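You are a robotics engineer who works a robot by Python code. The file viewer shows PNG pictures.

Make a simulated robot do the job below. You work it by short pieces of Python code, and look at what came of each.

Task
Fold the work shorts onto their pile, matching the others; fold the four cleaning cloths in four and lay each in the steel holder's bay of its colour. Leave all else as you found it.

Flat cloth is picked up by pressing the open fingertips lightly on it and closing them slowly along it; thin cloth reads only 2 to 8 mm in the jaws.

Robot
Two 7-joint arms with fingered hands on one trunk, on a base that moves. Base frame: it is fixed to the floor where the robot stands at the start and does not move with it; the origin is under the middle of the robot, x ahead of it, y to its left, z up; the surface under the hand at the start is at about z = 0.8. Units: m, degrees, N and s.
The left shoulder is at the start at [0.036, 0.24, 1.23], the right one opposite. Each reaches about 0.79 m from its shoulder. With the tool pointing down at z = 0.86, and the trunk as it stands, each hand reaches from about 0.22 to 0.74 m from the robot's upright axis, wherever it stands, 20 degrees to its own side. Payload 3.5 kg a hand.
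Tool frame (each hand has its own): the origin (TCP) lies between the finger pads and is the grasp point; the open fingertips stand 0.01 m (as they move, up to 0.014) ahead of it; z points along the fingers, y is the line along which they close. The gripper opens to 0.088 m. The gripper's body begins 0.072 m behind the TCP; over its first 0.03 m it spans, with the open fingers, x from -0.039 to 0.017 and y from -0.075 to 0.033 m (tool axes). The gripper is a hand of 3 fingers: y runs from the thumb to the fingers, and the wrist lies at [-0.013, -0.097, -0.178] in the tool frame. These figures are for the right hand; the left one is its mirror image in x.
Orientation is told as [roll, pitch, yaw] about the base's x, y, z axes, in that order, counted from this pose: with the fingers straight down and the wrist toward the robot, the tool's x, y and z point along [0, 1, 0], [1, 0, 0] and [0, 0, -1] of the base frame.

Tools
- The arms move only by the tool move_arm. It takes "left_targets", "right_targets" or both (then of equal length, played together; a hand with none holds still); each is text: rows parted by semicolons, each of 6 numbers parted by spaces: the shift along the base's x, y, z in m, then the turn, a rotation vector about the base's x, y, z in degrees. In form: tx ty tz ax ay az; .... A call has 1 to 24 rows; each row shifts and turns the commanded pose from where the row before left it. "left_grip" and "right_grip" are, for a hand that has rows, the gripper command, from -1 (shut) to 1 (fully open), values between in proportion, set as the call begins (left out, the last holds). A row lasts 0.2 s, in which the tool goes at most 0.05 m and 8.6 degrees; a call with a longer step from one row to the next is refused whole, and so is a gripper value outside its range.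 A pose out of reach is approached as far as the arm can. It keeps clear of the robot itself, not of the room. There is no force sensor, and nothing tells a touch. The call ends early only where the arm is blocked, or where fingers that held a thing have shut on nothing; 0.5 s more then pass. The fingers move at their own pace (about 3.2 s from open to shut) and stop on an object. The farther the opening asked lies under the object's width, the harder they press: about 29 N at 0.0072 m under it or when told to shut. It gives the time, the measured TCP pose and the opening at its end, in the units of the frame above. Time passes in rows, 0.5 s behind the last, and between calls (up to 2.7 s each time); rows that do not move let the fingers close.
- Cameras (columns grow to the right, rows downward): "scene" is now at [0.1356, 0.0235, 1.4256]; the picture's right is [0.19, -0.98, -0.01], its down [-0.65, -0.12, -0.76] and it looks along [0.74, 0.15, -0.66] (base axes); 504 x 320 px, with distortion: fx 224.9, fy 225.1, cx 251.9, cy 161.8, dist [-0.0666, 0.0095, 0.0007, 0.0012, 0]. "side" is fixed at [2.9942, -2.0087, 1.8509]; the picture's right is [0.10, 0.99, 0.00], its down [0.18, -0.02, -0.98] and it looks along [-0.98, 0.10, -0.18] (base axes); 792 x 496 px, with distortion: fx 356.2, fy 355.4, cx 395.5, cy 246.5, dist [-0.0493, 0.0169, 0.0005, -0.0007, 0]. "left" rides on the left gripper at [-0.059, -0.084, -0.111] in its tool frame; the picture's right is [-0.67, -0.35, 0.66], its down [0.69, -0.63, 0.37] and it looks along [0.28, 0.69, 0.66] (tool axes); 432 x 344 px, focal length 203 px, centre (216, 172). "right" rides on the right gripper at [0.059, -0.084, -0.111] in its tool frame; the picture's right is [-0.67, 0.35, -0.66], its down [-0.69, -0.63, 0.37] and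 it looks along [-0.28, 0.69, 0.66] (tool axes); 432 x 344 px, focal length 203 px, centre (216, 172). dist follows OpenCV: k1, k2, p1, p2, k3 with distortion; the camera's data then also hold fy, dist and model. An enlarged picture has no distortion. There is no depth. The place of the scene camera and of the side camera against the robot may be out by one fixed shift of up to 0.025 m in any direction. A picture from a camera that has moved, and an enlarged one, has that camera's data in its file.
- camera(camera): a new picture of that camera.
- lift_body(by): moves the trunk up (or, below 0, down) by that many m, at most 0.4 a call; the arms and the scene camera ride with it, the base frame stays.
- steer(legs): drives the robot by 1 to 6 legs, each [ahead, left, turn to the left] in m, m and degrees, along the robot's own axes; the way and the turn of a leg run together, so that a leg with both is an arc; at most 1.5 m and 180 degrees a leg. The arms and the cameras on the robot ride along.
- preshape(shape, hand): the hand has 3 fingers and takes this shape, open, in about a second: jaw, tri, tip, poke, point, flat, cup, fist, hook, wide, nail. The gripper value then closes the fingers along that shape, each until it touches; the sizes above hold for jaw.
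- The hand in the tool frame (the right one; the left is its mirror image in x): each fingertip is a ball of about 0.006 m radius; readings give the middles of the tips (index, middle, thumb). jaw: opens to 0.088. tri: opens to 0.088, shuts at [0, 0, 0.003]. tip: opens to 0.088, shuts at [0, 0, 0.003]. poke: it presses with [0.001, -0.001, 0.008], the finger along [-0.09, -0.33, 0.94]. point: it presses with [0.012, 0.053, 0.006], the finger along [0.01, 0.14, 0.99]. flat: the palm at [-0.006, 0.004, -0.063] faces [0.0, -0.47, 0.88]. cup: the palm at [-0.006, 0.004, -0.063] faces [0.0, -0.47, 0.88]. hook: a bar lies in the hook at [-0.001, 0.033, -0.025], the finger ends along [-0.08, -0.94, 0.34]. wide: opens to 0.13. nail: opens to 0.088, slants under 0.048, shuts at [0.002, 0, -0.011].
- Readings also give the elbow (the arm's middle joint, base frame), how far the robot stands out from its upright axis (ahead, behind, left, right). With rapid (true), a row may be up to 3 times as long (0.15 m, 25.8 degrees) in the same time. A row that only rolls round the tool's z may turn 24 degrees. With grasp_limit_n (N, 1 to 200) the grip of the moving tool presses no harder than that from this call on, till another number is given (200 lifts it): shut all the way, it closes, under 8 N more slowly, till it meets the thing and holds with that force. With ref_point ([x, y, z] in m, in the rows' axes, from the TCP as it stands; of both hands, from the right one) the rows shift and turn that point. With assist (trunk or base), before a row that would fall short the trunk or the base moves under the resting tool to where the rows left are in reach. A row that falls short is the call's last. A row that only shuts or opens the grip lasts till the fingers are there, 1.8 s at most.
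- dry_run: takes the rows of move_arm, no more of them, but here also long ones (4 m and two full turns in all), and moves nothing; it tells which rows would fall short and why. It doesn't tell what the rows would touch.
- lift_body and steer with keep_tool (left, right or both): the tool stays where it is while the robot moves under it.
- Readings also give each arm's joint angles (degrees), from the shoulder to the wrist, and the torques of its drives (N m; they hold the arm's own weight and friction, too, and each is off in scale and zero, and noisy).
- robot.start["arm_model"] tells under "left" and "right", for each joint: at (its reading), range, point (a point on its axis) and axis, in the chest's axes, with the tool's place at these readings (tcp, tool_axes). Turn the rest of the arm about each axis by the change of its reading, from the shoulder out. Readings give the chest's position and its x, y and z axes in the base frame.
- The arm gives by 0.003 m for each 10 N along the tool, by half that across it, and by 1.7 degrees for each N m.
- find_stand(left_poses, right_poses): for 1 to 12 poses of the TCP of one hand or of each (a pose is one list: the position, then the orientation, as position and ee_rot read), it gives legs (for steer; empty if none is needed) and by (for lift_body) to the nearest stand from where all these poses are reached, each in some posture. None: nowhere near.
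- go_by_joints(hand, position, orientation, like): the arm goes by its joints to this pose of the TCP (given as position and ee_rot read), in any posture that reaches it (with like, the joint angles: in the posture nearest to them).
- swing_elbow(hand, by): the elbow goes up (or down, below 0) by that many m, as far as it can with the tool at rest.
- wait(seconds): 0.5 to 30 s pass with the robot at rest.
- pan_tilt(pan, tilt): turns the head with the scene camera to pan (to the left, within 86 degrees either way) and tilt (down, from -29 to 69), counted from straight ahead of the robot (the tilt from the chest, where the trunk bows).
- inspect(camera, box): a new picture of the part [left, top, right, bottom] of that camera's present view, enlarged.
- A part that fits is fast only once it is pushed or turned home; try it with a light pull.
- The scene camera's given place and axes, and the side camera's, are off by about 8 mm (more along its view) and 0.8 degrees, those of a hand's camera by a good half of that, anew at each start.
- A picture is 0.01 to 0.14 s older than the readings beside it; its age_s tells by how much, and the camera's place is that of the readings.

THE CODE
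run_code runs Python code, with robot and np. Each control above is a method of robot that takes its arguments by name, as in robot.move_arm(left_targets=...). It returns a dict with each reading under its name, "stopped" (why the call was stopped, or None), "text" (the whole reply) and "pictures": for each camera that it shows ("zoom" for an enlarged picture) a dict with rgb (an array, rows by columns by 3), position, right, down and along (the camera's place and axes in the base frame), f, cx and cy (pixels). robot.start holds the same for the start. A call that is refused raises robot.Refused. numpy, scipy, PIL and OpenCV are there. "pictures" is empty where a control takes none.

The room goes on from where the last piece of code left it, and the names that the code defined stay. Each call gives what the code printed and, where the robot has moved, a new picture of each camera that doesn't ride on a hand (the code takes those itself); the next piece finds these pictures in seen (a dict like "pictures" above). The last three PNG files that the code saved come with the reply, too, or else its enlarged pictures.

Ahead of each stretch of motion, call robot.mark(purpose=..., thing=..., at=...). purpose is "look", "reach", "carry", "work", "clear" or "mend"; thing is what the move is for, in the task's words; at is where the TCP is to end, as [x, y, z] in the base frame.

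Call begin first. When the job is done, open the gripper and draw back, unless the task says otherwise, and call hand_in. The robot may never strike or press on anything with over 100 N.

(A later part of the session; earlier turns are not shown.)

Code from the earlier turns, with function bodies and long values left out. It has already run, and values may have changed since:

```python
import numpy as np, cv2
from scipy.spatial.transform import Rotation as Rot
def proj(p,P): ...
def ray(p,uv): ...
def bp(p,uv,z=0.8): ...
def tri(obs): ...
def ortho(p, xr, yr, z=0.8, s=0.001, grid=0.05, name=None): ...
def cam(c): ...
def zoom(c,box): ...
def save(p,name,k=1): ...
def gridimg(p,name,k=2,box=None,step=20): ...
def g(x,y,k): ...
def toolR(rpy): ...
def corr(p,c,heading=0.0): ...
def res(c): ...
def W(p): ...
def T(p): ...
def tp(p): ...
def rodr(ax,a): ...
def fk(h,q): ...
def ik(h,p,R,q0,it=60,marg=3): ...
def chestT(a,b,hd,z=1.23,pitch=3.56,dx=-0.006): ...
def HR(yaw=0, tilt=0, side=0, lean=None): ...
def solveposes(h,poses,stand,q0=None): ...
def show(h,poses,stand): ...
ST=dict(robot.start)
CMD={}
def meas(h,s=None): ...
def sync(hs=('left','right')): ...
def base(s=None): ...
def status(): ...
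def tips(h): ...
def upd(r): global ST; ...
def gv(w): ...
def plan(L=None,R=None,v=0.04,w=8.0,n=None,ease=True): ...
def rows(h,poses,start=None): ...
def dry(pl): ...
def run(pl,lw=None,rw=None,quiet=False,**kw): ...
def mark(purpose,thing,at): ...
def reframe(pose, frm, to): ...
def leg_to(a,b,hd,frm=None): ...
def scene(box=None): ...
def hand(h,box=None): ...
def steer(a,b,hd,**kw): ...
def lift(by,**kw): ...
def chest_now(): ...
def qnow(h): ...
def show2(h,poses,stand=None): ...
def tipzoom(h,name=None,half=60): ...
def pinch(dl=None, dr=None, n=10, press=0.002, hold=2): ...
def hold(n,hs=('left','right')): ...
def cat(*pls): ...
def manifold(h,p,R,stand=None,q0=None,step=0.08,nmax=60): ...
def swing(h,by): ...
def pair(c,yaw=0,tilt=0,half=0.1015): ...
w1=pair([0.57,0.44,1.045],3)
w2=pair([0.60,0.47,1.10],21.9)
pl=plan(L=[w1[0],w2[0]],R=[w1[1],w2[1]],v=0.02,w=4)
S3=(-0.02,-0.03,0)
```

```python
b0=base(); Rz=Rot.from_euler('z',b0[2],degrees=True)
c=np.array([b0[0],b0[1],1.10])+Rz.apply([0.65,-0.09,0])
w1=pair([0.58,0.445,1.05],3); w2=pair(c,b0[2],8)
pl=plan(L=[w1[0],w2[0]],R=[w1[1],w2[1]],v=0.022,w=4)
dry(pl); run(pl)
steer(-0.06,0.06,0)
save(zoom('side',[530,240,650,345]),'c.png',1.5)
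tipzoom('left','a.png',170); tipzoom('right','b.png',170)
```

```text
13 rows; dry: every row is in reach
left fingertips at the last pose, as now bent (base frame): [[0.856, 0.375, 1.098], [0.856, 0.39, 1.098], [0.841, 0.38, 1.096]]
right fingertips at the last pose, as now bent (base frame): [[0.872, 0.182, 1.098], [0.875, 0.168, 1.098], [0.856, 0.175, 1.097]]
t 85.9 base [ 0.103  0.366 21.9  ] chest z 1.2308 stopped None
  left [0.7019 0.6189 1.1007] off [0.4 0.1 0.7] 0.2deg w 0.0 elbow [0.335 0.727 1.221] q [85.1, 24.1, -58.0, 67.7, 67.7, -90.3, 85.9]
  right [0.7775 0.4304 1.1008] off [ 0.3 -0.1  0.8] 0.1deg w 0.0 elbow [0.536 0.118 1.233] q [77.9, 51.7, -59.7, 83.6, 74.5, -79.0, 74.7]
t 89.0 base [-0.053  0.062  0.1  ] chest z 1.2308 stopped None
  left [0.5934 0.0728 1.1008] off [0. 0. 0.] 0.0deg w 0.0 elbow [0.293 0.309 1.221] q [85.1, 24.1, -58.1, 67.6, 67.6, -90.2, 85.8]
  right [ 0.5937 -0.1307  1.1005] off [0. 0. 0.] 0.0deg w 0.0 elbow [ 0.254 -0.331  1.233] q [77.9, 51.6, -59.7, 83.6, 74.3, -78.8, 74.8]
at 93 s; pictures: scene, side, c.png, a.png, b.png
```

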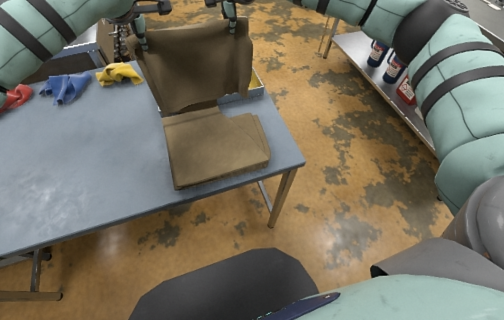

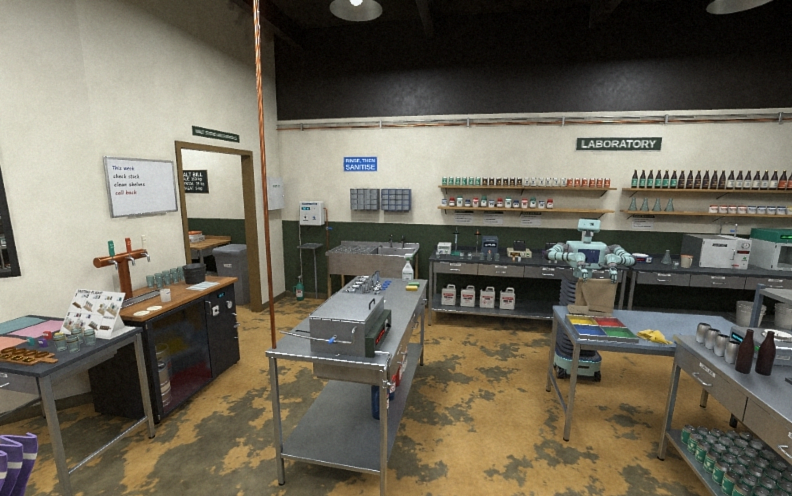

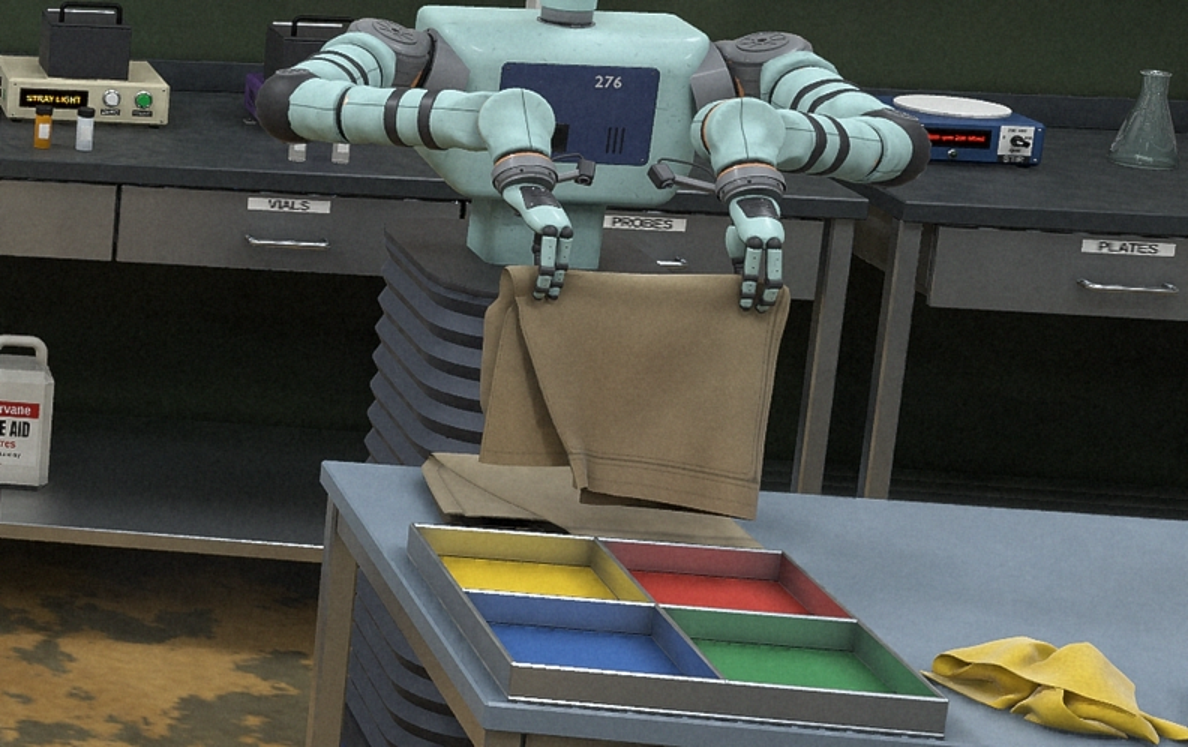

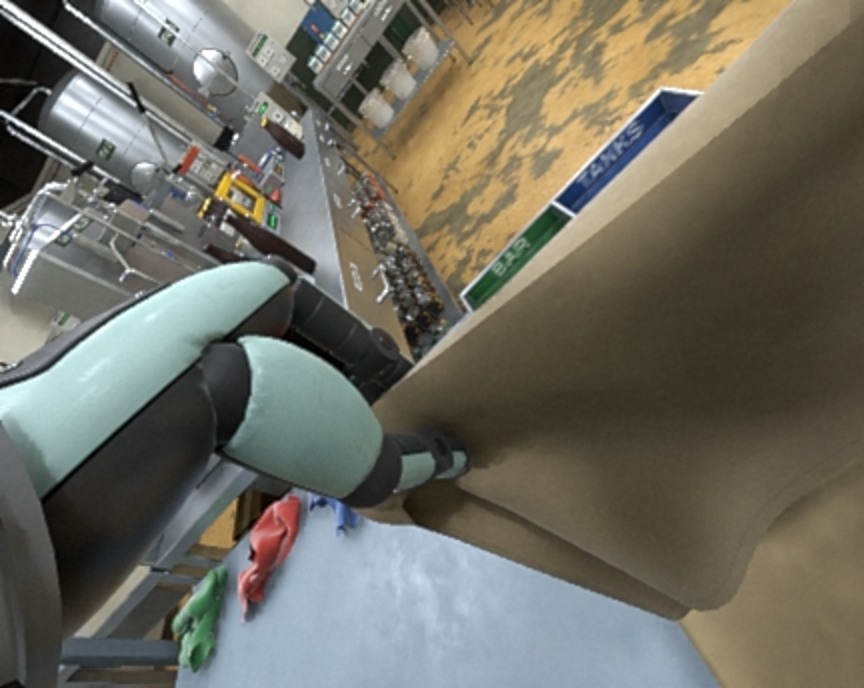

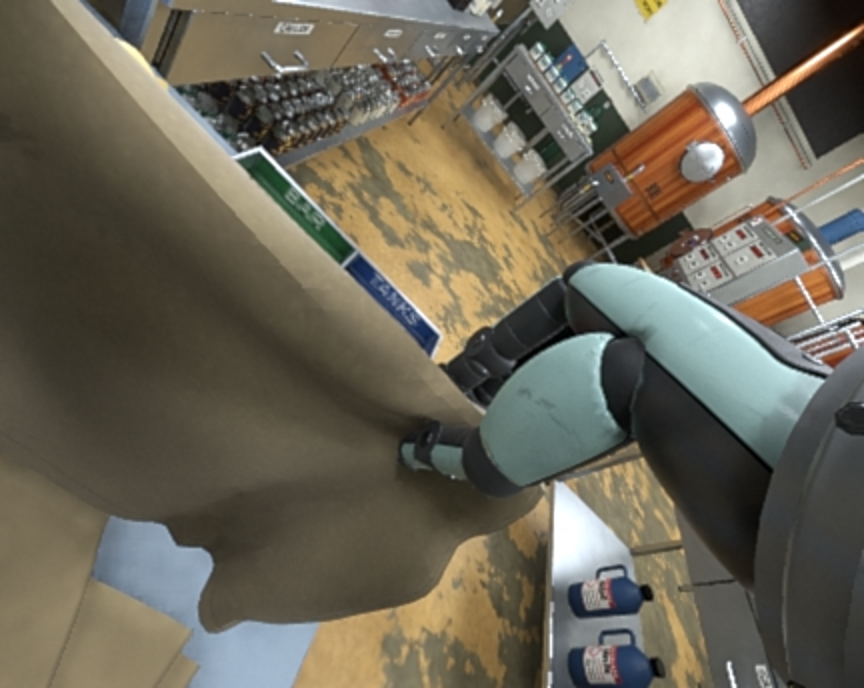

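```python
bc=-0.029
ws=[pair([0.655,bc,1.078],0,10),pair([0.637,bc,1.028],0,12),pair([0.60,bc,1.0],0,15),pair([0.545,bc,0.972],0,20)]
pl=plan(L=[w[0] for w in ws],R=[w[1] for w in ws],v=[0.018,0.02,0.025,0.025],w=4)
dry(pl); run(pl)
save(zoom('side',[540,260,640,335]),'c.png',1.5)
save(scene([130,30,310,200]),'a.png',2); tipzoom('right','b.png',170)
```

```text
12 rows; dry: every row is in reach
left fingertips at the last pose, as now bent (base frame): [[0.542, -0.099, 0.97], [0.547, -0.085, 0.969], [0.531, -0.089, 0.965]]
right fingertips at the last pose, as now bent (base frame): [[0.486, -0.283, 0.97], [0.481, -0.297, 0.969], [0.469, -0.285, 0.966]]
t 95.5 base [-0.052  0.062  0.1  ] chest z 1.2303 stopped None
  left [0.5456 0.0736 0.9721] off [0.6 1.1 0.1] 0.3deg w 0.0 elbow [0.266 0.345 1.125] q [67.0, 25.4, -66.8, 85.8, 37.1, -86.5, 104.8]
  right [ 0.5458 -0.1294  0.9711] off [ 0.8  1.1 -0.9] 0.3deg w 0.0 elbow [ 0.211 -0.363  1.14 ] q [56.1, 52.2, -60.8, 100.2, 36.2, -70.5, 93.8]
at 96 s; pictures: scene, side, c.png, a.png, b.png
```

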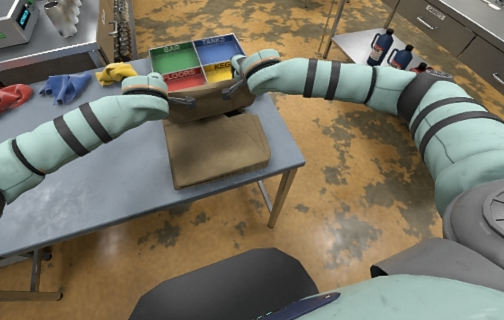

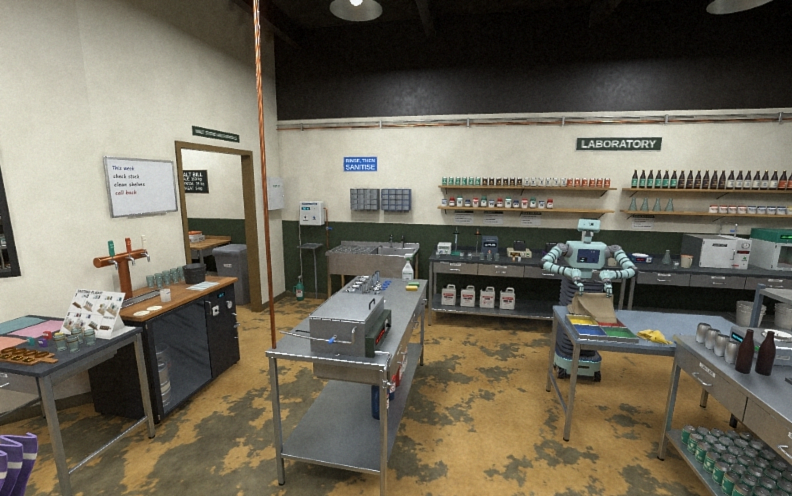

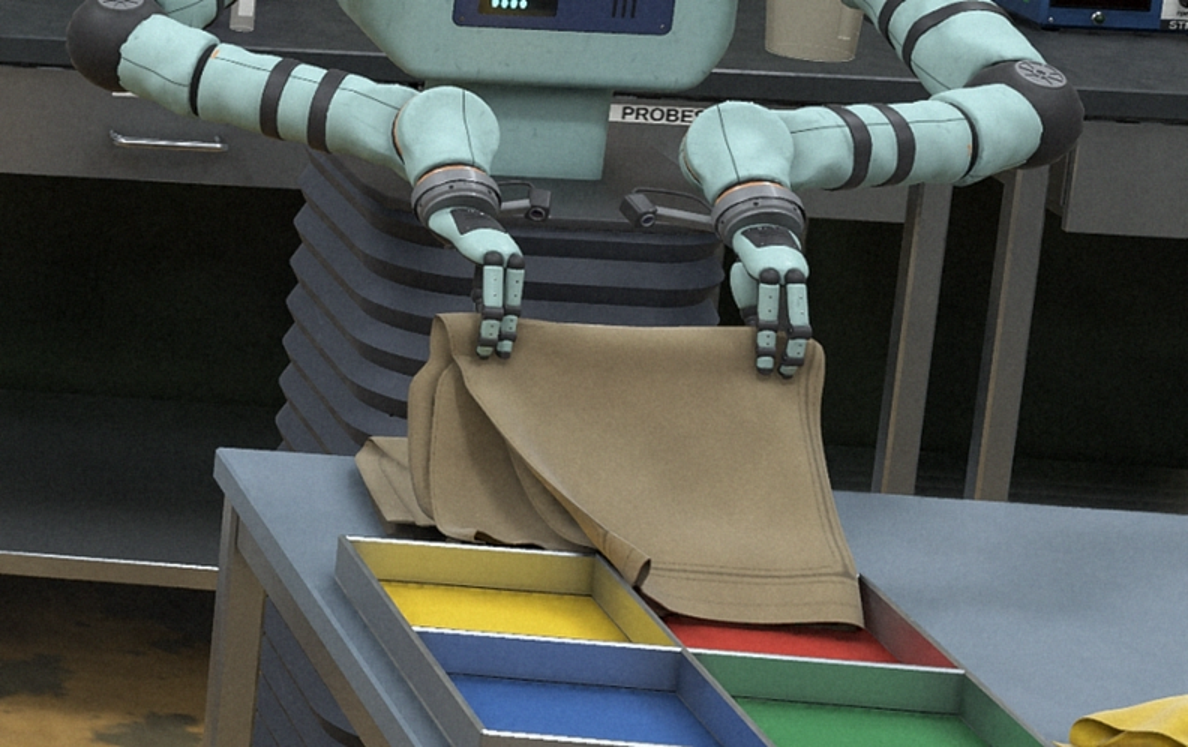

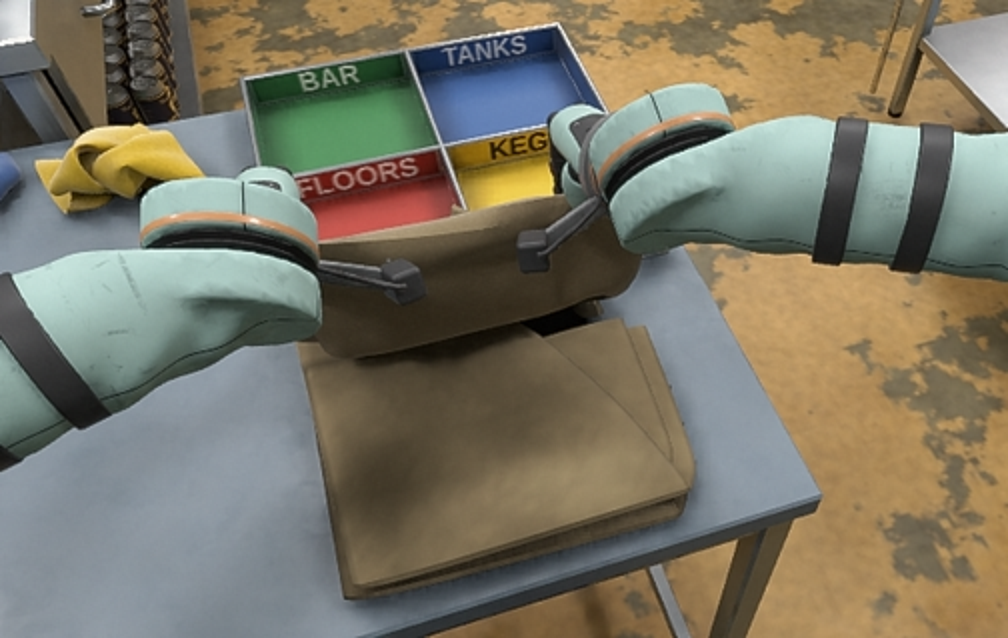

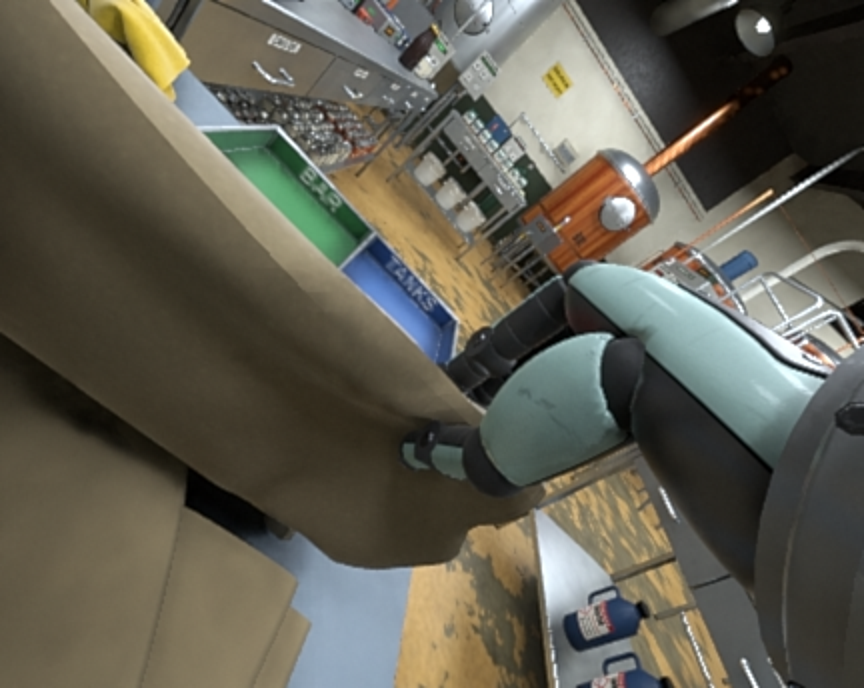

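```python
ws=[pair([0.47,bc,0.918],0,30),pair([0.39,bc,0.856],0,40)]
pl=plan(L=[w[0] for w in ws],R=[w[1] for w in ws],v=[0.022,0.018],w=4)
dry(pl); run(pl)
save(zoom('side',[540,275,640,335]),'c.png',1.5)
Z=scene([130,70,310,220]); save(Z,'a.png',2); ortho(Z,(0.3,0.7),(-0.25,0.18),z=0.84,s=0.0005,name='b.png')
```

```text
11 rows; dry: every row is in reach
left fingertips at the last pose, as now bent (base frame): [[0.395, -0.053, 0.855], [0.401, -0.039, 0.854], [0.386, -0.044, 0.845]]
right fingertips at the last pose, as now bent (base frame): [[0.338, -0.236, 0.855], [0.335, -0.251, 0.855], [0.324, -0.239, 0.846]]
t 98.5 base [-0.052  0.062  0.1  ] chest z 1.2309 stopped None
  left [0.3902 0.0736 0.8564] off [0.2 1.1 0.4] 0.2deg w 0.0 elbow [0.178 0.363 1.01 ] q [42.5, 22.5, -85.1, 98.9, -4.6, -104.7, 133.9]
  right [ 0.3903 -0.1288  0.8564] off [0.3 1.7 0.4] 0.3deg w 0.0 elbow [ 0.088 -0.384  1.033] q [23.4, 49.5, -68.1, 113.0, -23.8, -78.9, 124.7]
at 98 s; pictures: scene, side, c.png, a.png, b.png
```

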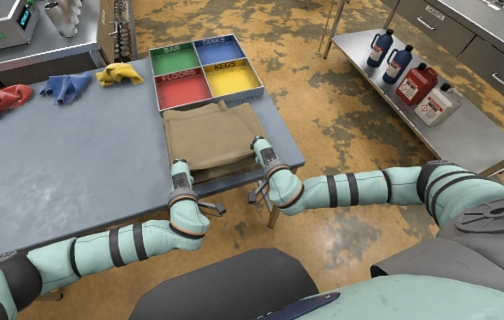

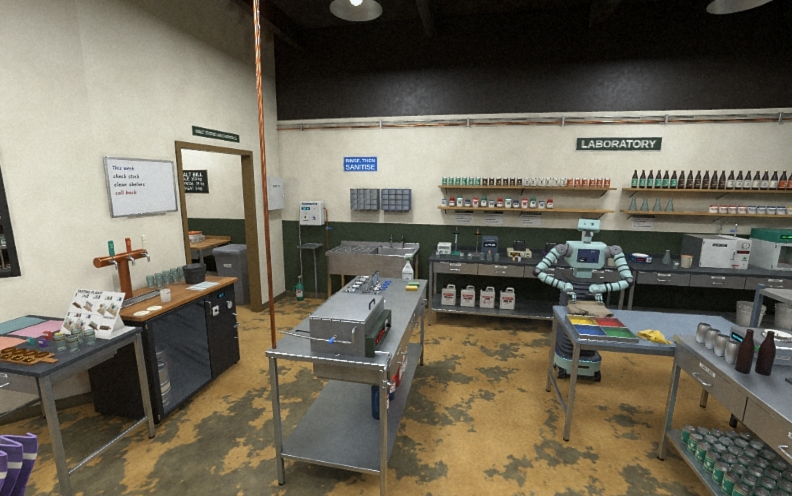

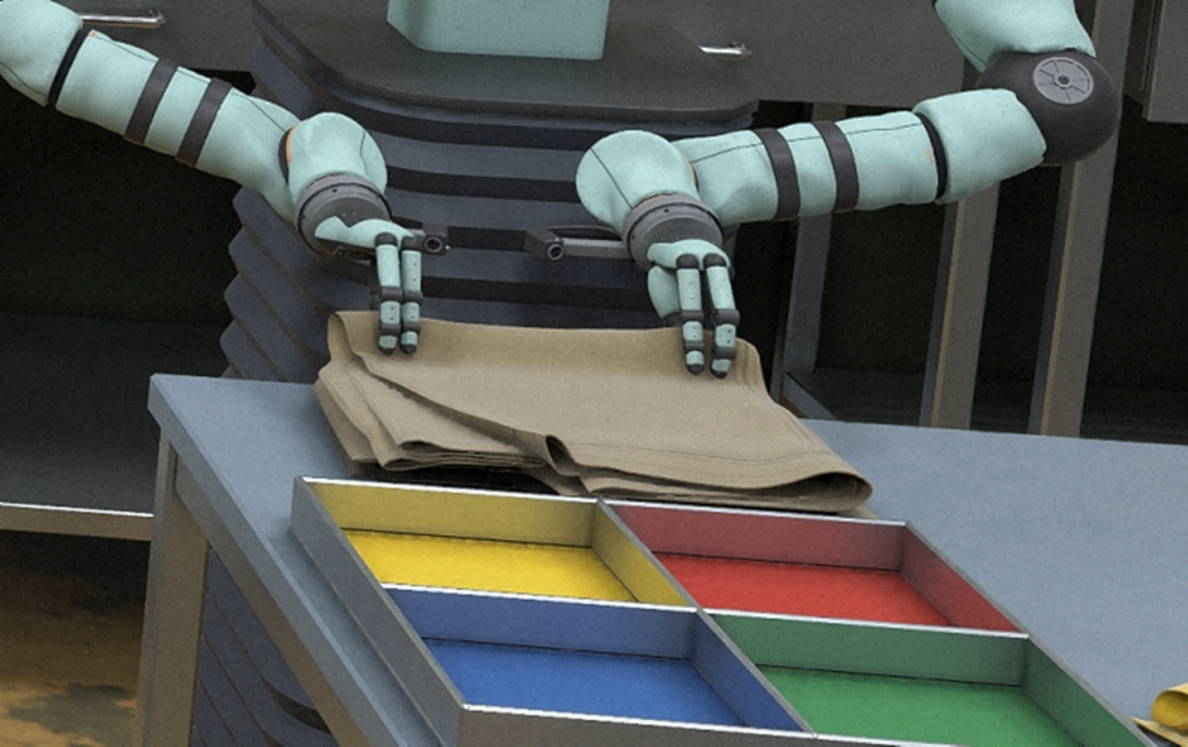

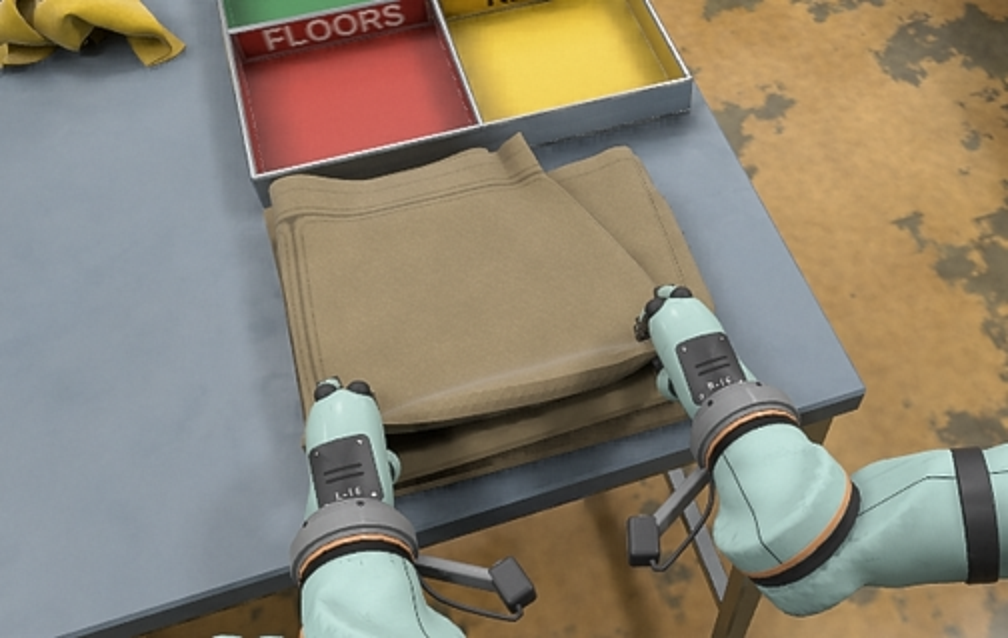

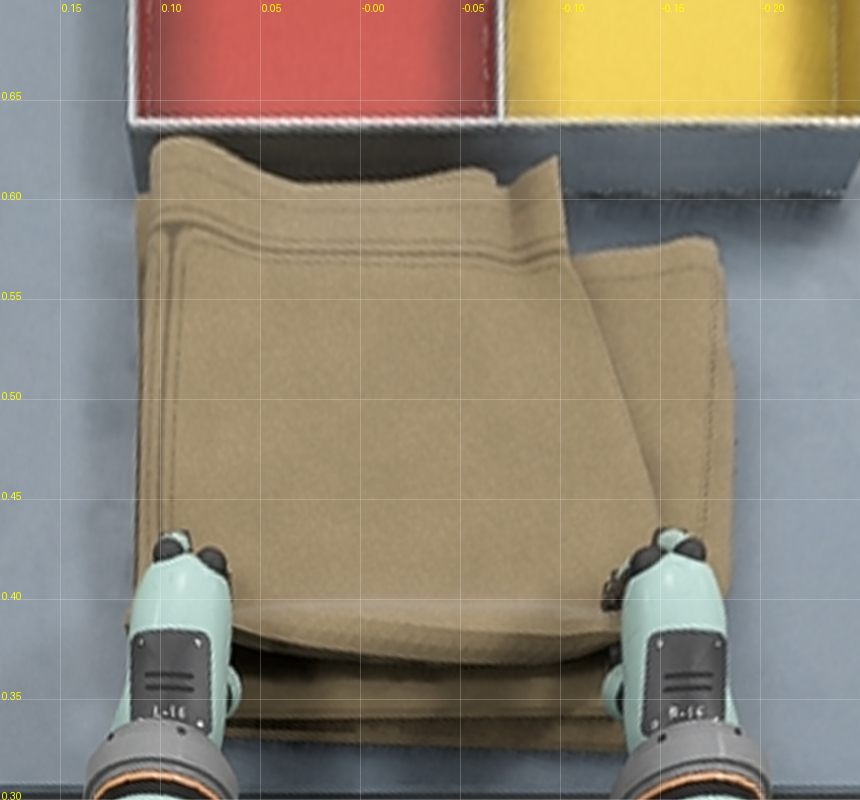

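```python
mark('clear','work shorts',[0.38,0.07,0.98])
ws=[pair([0.386,bc,0.858],0,40)]
p1=plan(L=[w[0] for w in ws],R=[w[1] for w in ws],n=6,ease=False)
old=dict(CMD); CMD['left'],CMD['right']=ws[0]
ws=[pair([0.362,bc,0.864],0,35),pair([0.345,bc,0.89],0,24),pair([0.39,bc,0.98],0,0,half=0.14)]
p2=plan(L=[w[0] for w in ws],R=[w[1] for w in ws],v=[0.012,0.018,0.035],w=7)
CMD.update(old); pl=cat(p1,p2)
dry(pl); run(pl,lw=0.036,rw=0.036)
save(zoom('side',[540,275,640,335]),'c.png',1.5)
Z=scene([130,70,310,220]); save(Z,'a.png',2); save(hand('right'),'b.png',2)
```

```text
15 rows; dry: every row is in reach
left fingertips at the last pose, as now bent (base frame): [[0.406, -0.015, 0.977], [0.411, -0.001, 0.976], [0.393, -0.005, 0.977]]
right fingertips at the last pose, as now bent (base frame): [[0.326, -0.273, 0.977], [0.322, -0.287, 0.976], [0.308, -0.274, 0.978]]
t 102.6 base [-0.052  0.062  0.1  ] chest z 1.2303 stopped None
  left [0.3899 0.1122 0.9799] off [-0.1  1.2 -0.1] 0.4deg w 0.0365 elbow [0.199 0.367 1.031] q [44.2, 22.6, -42.3, 116.7, 64.8, -132.6, 108.0]
  right [ 0.3899 -0.1681  0.98  ] off [-0.1  0.9  0. ] 0.2deg w 0.0357 elbow [ 0.144 -0.427  1.158] q [44.1, 67.4, -48.0, 127.7, 67.1, -91.8, 95.6]
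at 103 s; pictures: scene, side, c.png, a.png, b.png
```

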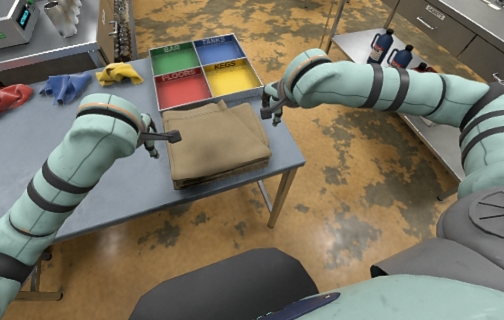

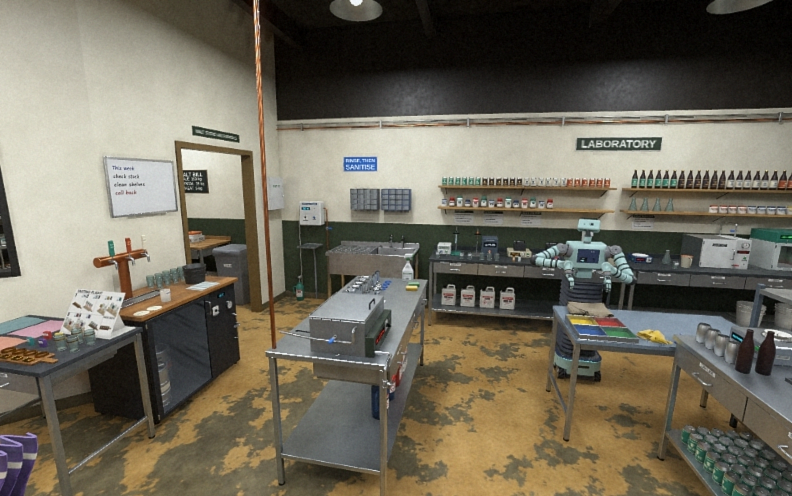

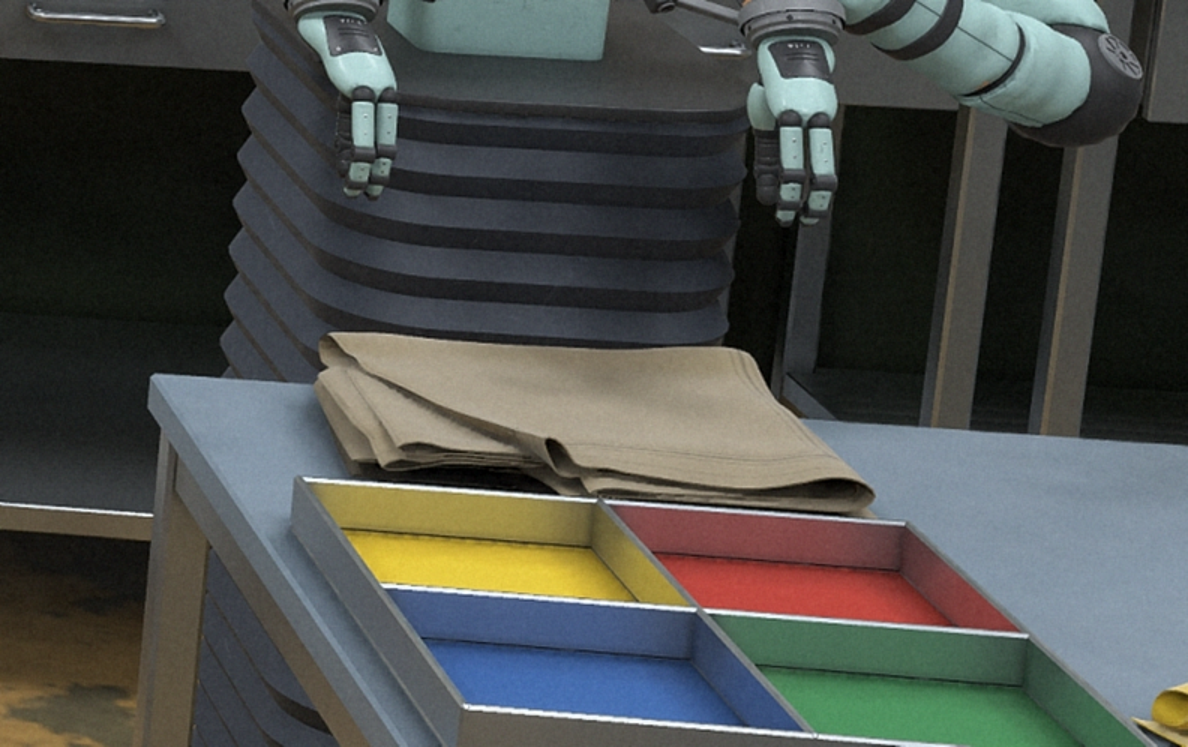

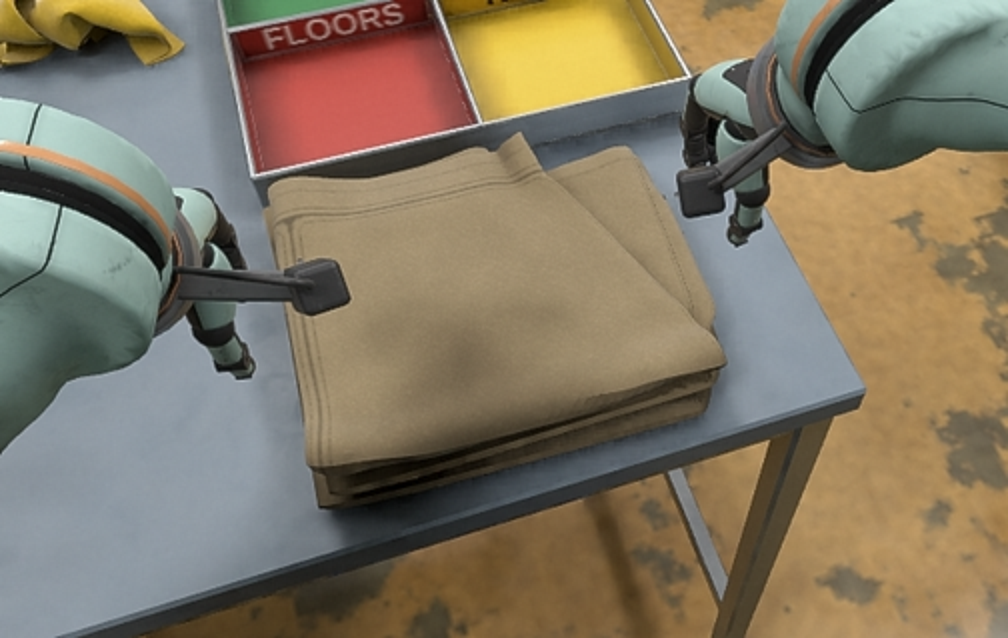

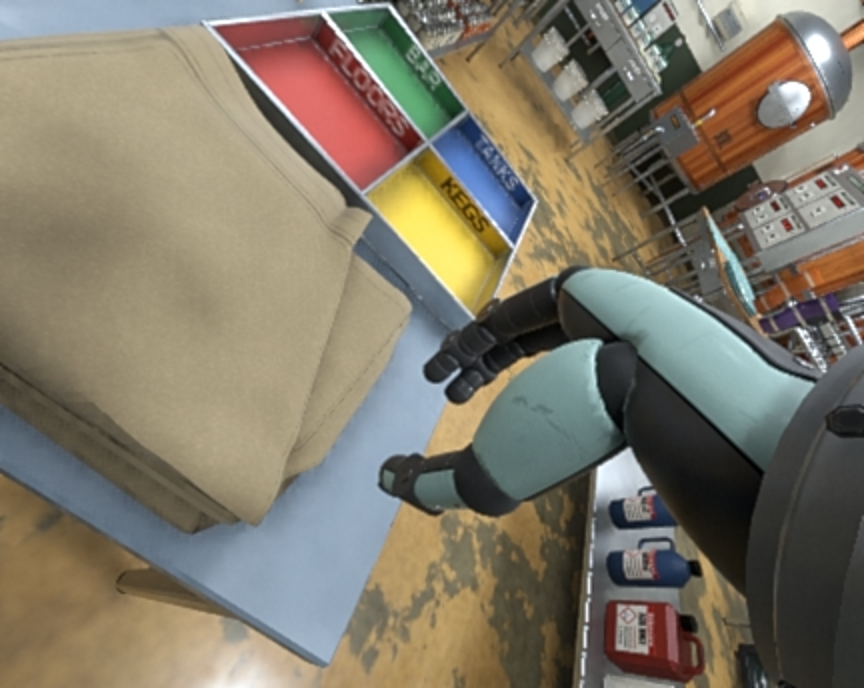

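```python
mark('reach','yellow cleaning cloth',[0.86,0.2,0.9])
steer(0.11,0.42,0)
upd(robot.pan_tilt(pan=0,tilt=48))
P=scene()
def boxaround(p,X,half):
    c=proj(p,np.array(X,float)); H,Wd=p['rgb'].shape[:2]; hw=half*Wd/H
    c=np.clip(c,[hw,half],[Wd-hw,H-half]); return [c[0]-hw,c[1]-half,c[0]+hw,c[1]+half]
def look(camname,X,half,name=None,k=2):
    f=(lambda b=None: scene(b)) if camname=='scene' else ((lambda b=None: tp(cam('side') if b is None else zoom('side',b))) if camname=='side' else (lambda b=None: hand(camname,b)))
    z=f(boxaround(f(),X,half))
    if name: save(z,name,k)
    return z
ZY=look('scene',[0.93,0.26,0.82],27,'a.png'); ZB=look('scene',[0.93,0.47,0.82],27,'b.png')
ZYs=look('side',[0.93,0.26,0.82],20,'c.png',1.5)
```

```text
t 105.5 base [ 0.102  0.419 -0.1  ] chest z 1.2304 stopped None
  left [0.5533 0.4678 0.9801] off [0. 0. 0.] 0.0deg w 0.0365 elbow [0.363 0.723 1.031] q [44.4, 22.5, -42.4, 116.6, 64.7, -132.6, 108.1]
  right [0.5509 0.188  0.9798] off [0. 0. 0.] 0.0deg w 0.0357 elbow [ 0.303 -0.07   1.157] q [44.1, 67.3, -48.0, 127.6, 66.9, -91.8, 95.6]
at 107 s; pictures: scene, side, a.png, b.png, c.png
```

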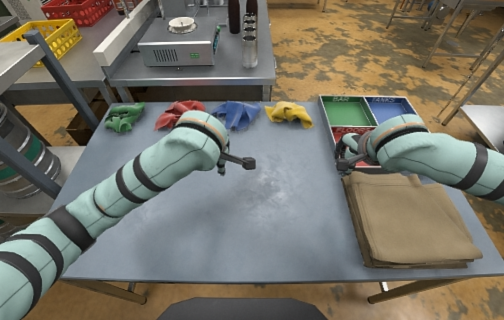

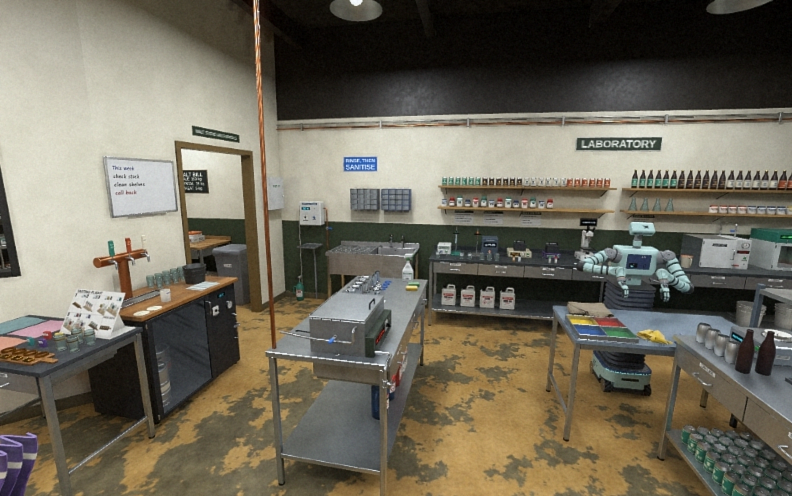

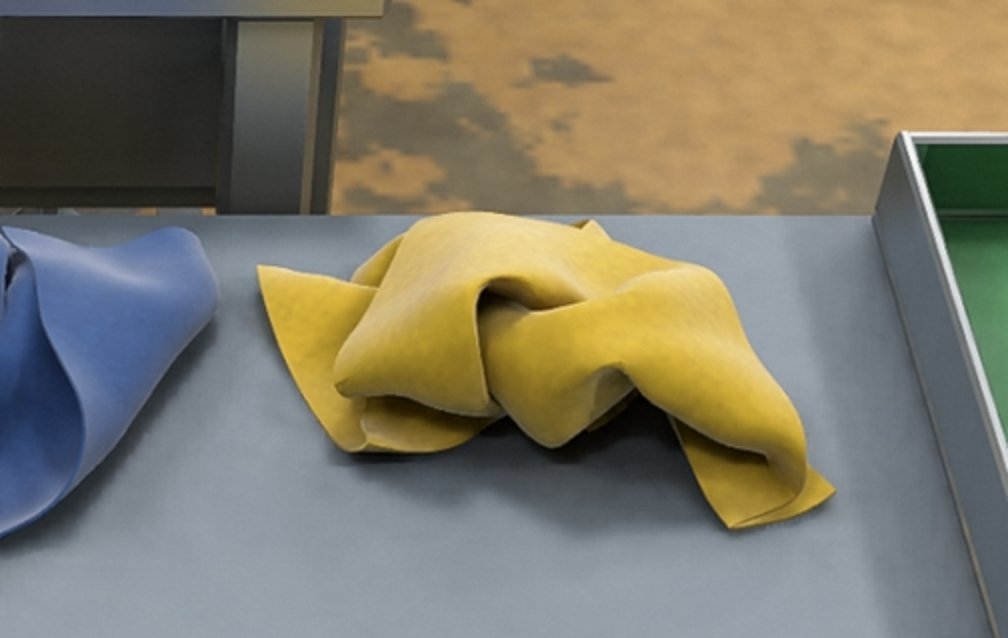

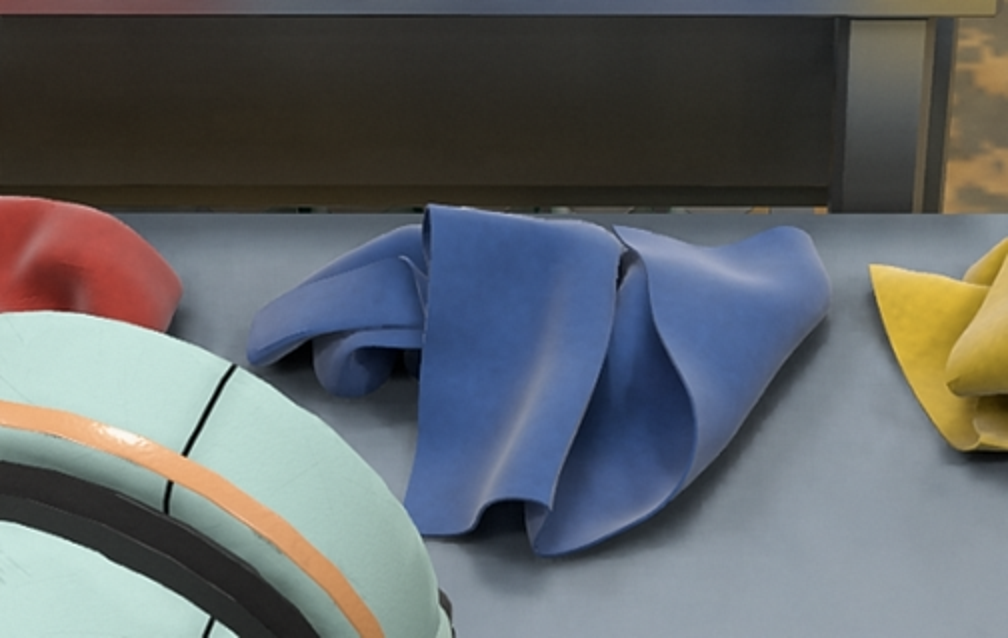

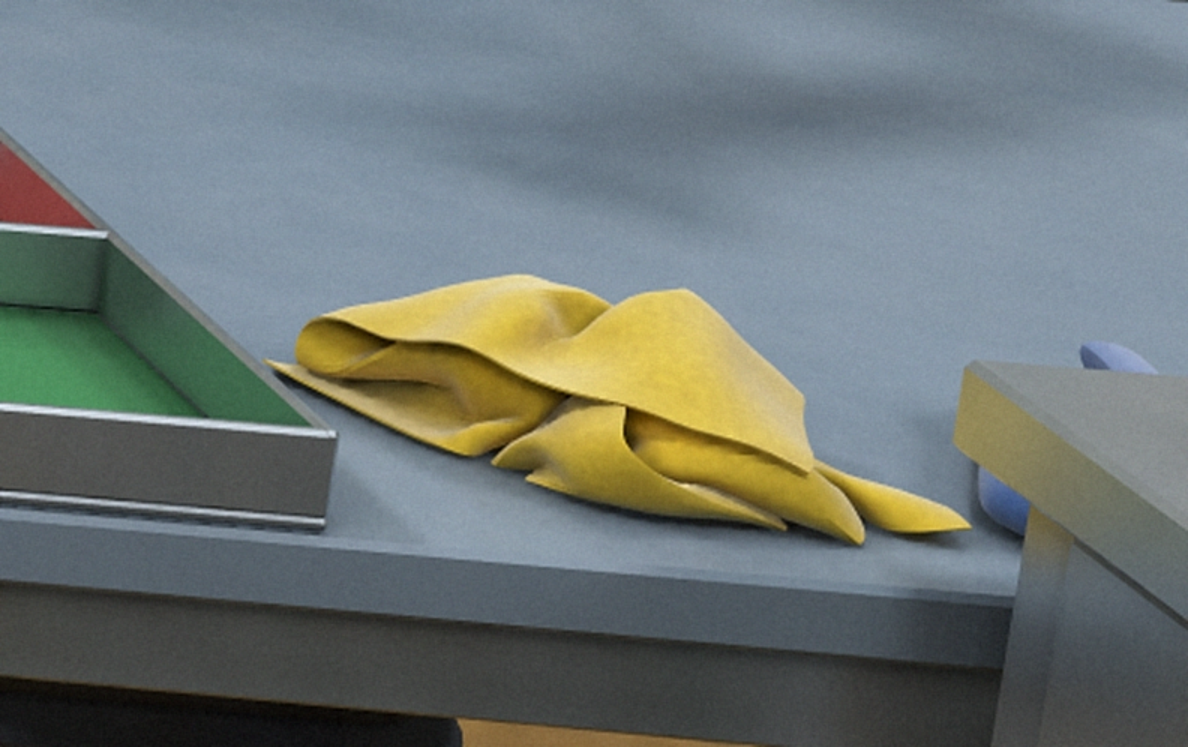

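```python
mark('reach','blue cleaning cloth',[0.85,0.5,0.81])
lift(-0.09)
print(ST['chest position'],ST['chest axes'])
def HT(yaw,tilt=0,side=0):
    # yaw, then tilts about the hand's own level axes
    return Rot.from_euler('z',yaw,degrees=True).as_matrix()@HR(0,tilt,side)
for R_ in (HT(-45),HT(-30),HR(-45,10),HR(-30,10),HT(-45,0,15),HT(-45,0,25),HT(-30,10,15)):
    show2('left',[([0.858,0.497,0.81],R_)])
ZB=look('scene',[0.93,0.47,0.82],30,'a.png'); ZBl=look('left',[0.88,0.48,0.82],45,'b.png')
```

```text
t 108.4 base [ 0.103  0.418 -0.1  ] chest z 1.1388 stopped None
  left [0.5518 0.4666 0.8916] off [0. 0. 0.] 0.0deg w 0.0365 elbow [0.288 0.59  0.863] q [29.5, -7.8, -21.7, 121.6, 36.2, -140.0, 74.6]
  right [0.5497 0.1865 0.8913] off [0. 0. 0.] 0.0deg w 0.0357 elbow [ 0.317 -0.078  1.062] q [44.1, 70.3, -43.1, 134.1, 68.2, -95.8, 99.3]
[0.2434, 0.3585, 1.1388] [[0.9418, -0.2996, -0.1524], [0.3034, 0.9529, 0.0015], [0.1448, -0.0477, 0.9883]]
   left [0.858 0.497 0.81 ] err 0.051 [ 83.   8. -25.   5.  79. -53. -34.] elbow [0.47 0.6  1.08] wrist [0.74 0.57 0.98]
   left [0.858 0.497 0.81 ] err 0.035 [ 76.  15. -48.  26.  77. -48.   1.] elbow [0.47 0.63 1.04] wrist [0.74 0.55 0.98]
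   left [0.858 0.497 0.81 ] err 0.035 [ 81.   8. -38.   5.  95. -43. -46.] elbow [0.47 0.59 1.06] wrist [0.74 0.57 0.96]
   left [0.858 0.497 0.81 ] err 0.018 [ 82.   7. -56.   5.  98. -34. -25.] elbow [0.47 0.58 1.06] wrist [0.74 0.55 0.97]
   left [0.858 0.497 0.81 ] err 0.032 [ 83.   6. -51.   5.  87. -41. -34.] elbow [0.47 0.58 1.07] wrist [0.74 0.54 0.97]
   left [0.858 0.497 0.81 ] err 0.015 [ 84.   4. -68.   5.  91. -33. -31.] elbow [0.46 0.56 1.06] wrist [0.73 0.51 0.97]
   left [0.858 0.497 0.81 ] err 0.000 [ 78.   8. -36.  16.  51. -33.  -6.] elbow [0.46 0.6  1.05] wrist [0.73 0.53 0.97]
at 108 s; pictures: scene, side, a.png, b.png
```

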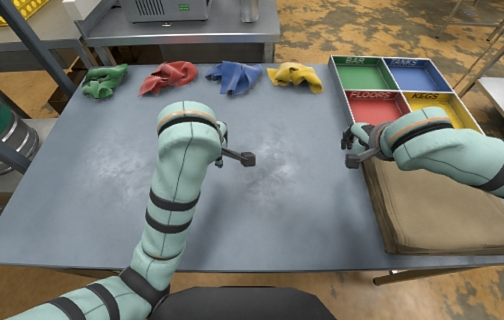

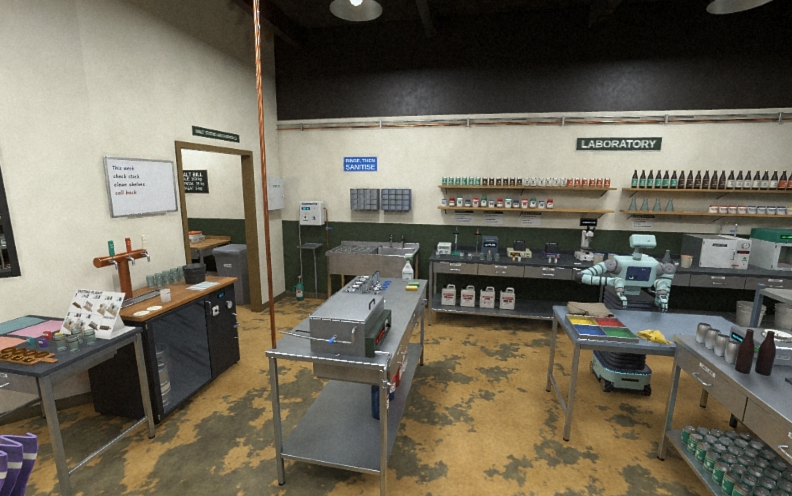

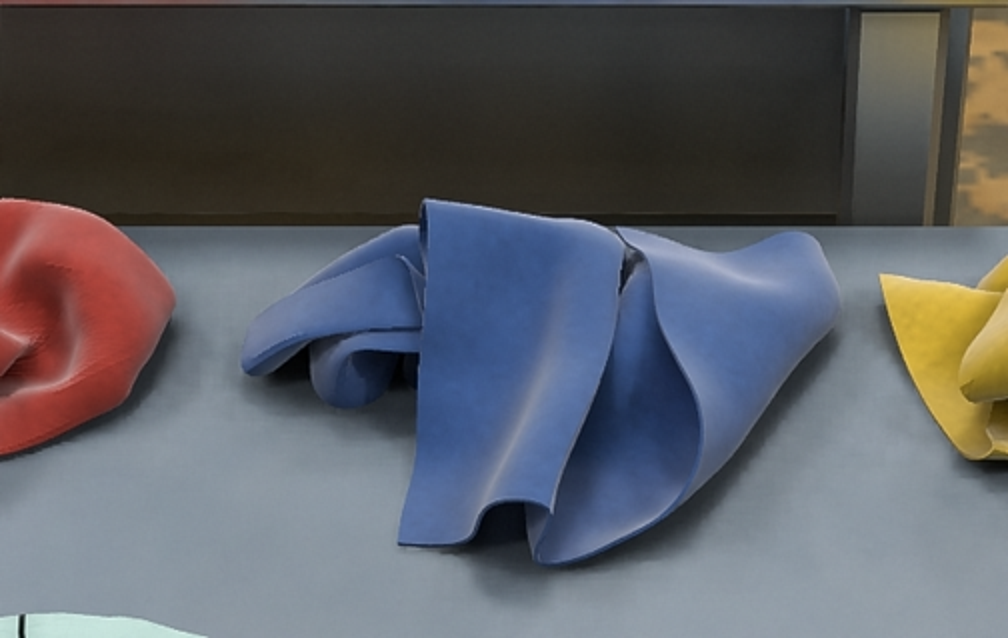

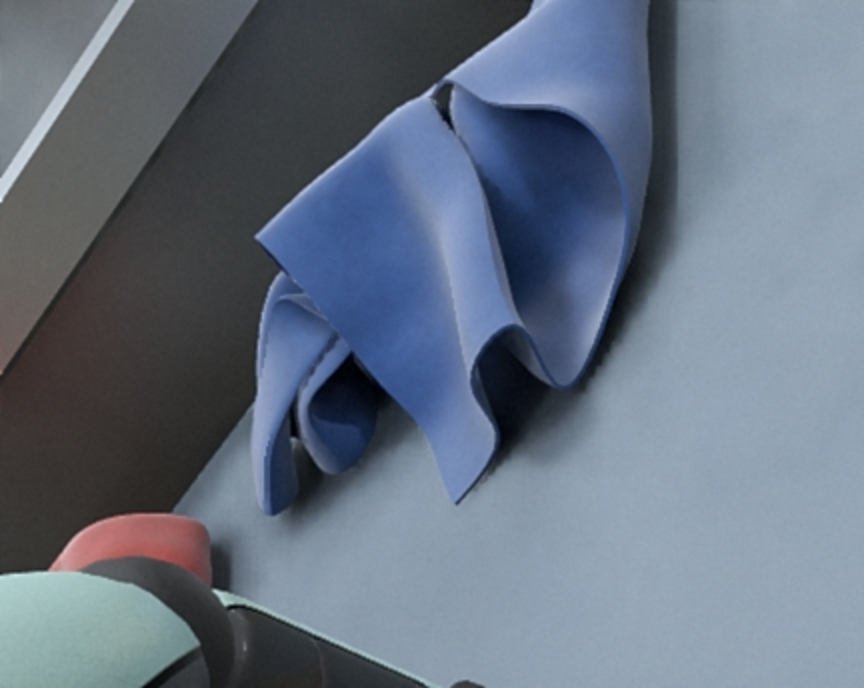

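```python
for n_,a_,b_ in (('corner',(399,544),(457,504)),('hump',(553,512),(520,327)),('far',(425,200),(256,238)),('dip',(545,566),(568,389))):
    print(n_,tri([(ZB,g(*a_,2)),(ZBl,g(*b_,2))]))
swing('left',0.17)
```

```text
corner (array([0.8424, 0.503 , 0.8059]), [array([-0. , -0.1]), array([-0.1,  0.1])])
hump (array([0.828 , 0.4531, 0.8307]), [array([-1.3,  0.2]), array([ 0.7, -1.3])])
far (array([0.9492, 0.4971, 0.8541]), [array([-0.4,  0. ]), array([ 0.1, -0.3])])
dip (array([0.8258, 0.457 , 0.8115]), [array([-1.8,  0.3]), array([ 1. , -1.9])])
t 110.0 base [ 0.102  0.418 -0.1  ] chest z 1.1383 stopped None
  left [0.5525 0.4667 0.8903] off [ 0.7  0.1 -1.3] 0.5deg w 0.0365 elbow [0.439 0.766 1.028] q [66.3, 38.6, -62.1, 123.7, 75.4, -123.3, 128.1]
  right [0.5502 0.187  0.8899] off [ 0.5  0.5 -1.4] 0.1deg w 0.0357 elbow [ 0.316 -0.079  1.061] q [44.0, 70.3, -43.1, 134.1, 68.2, -95.6, 99.2]
at 110 s; pictures: scene, side
```

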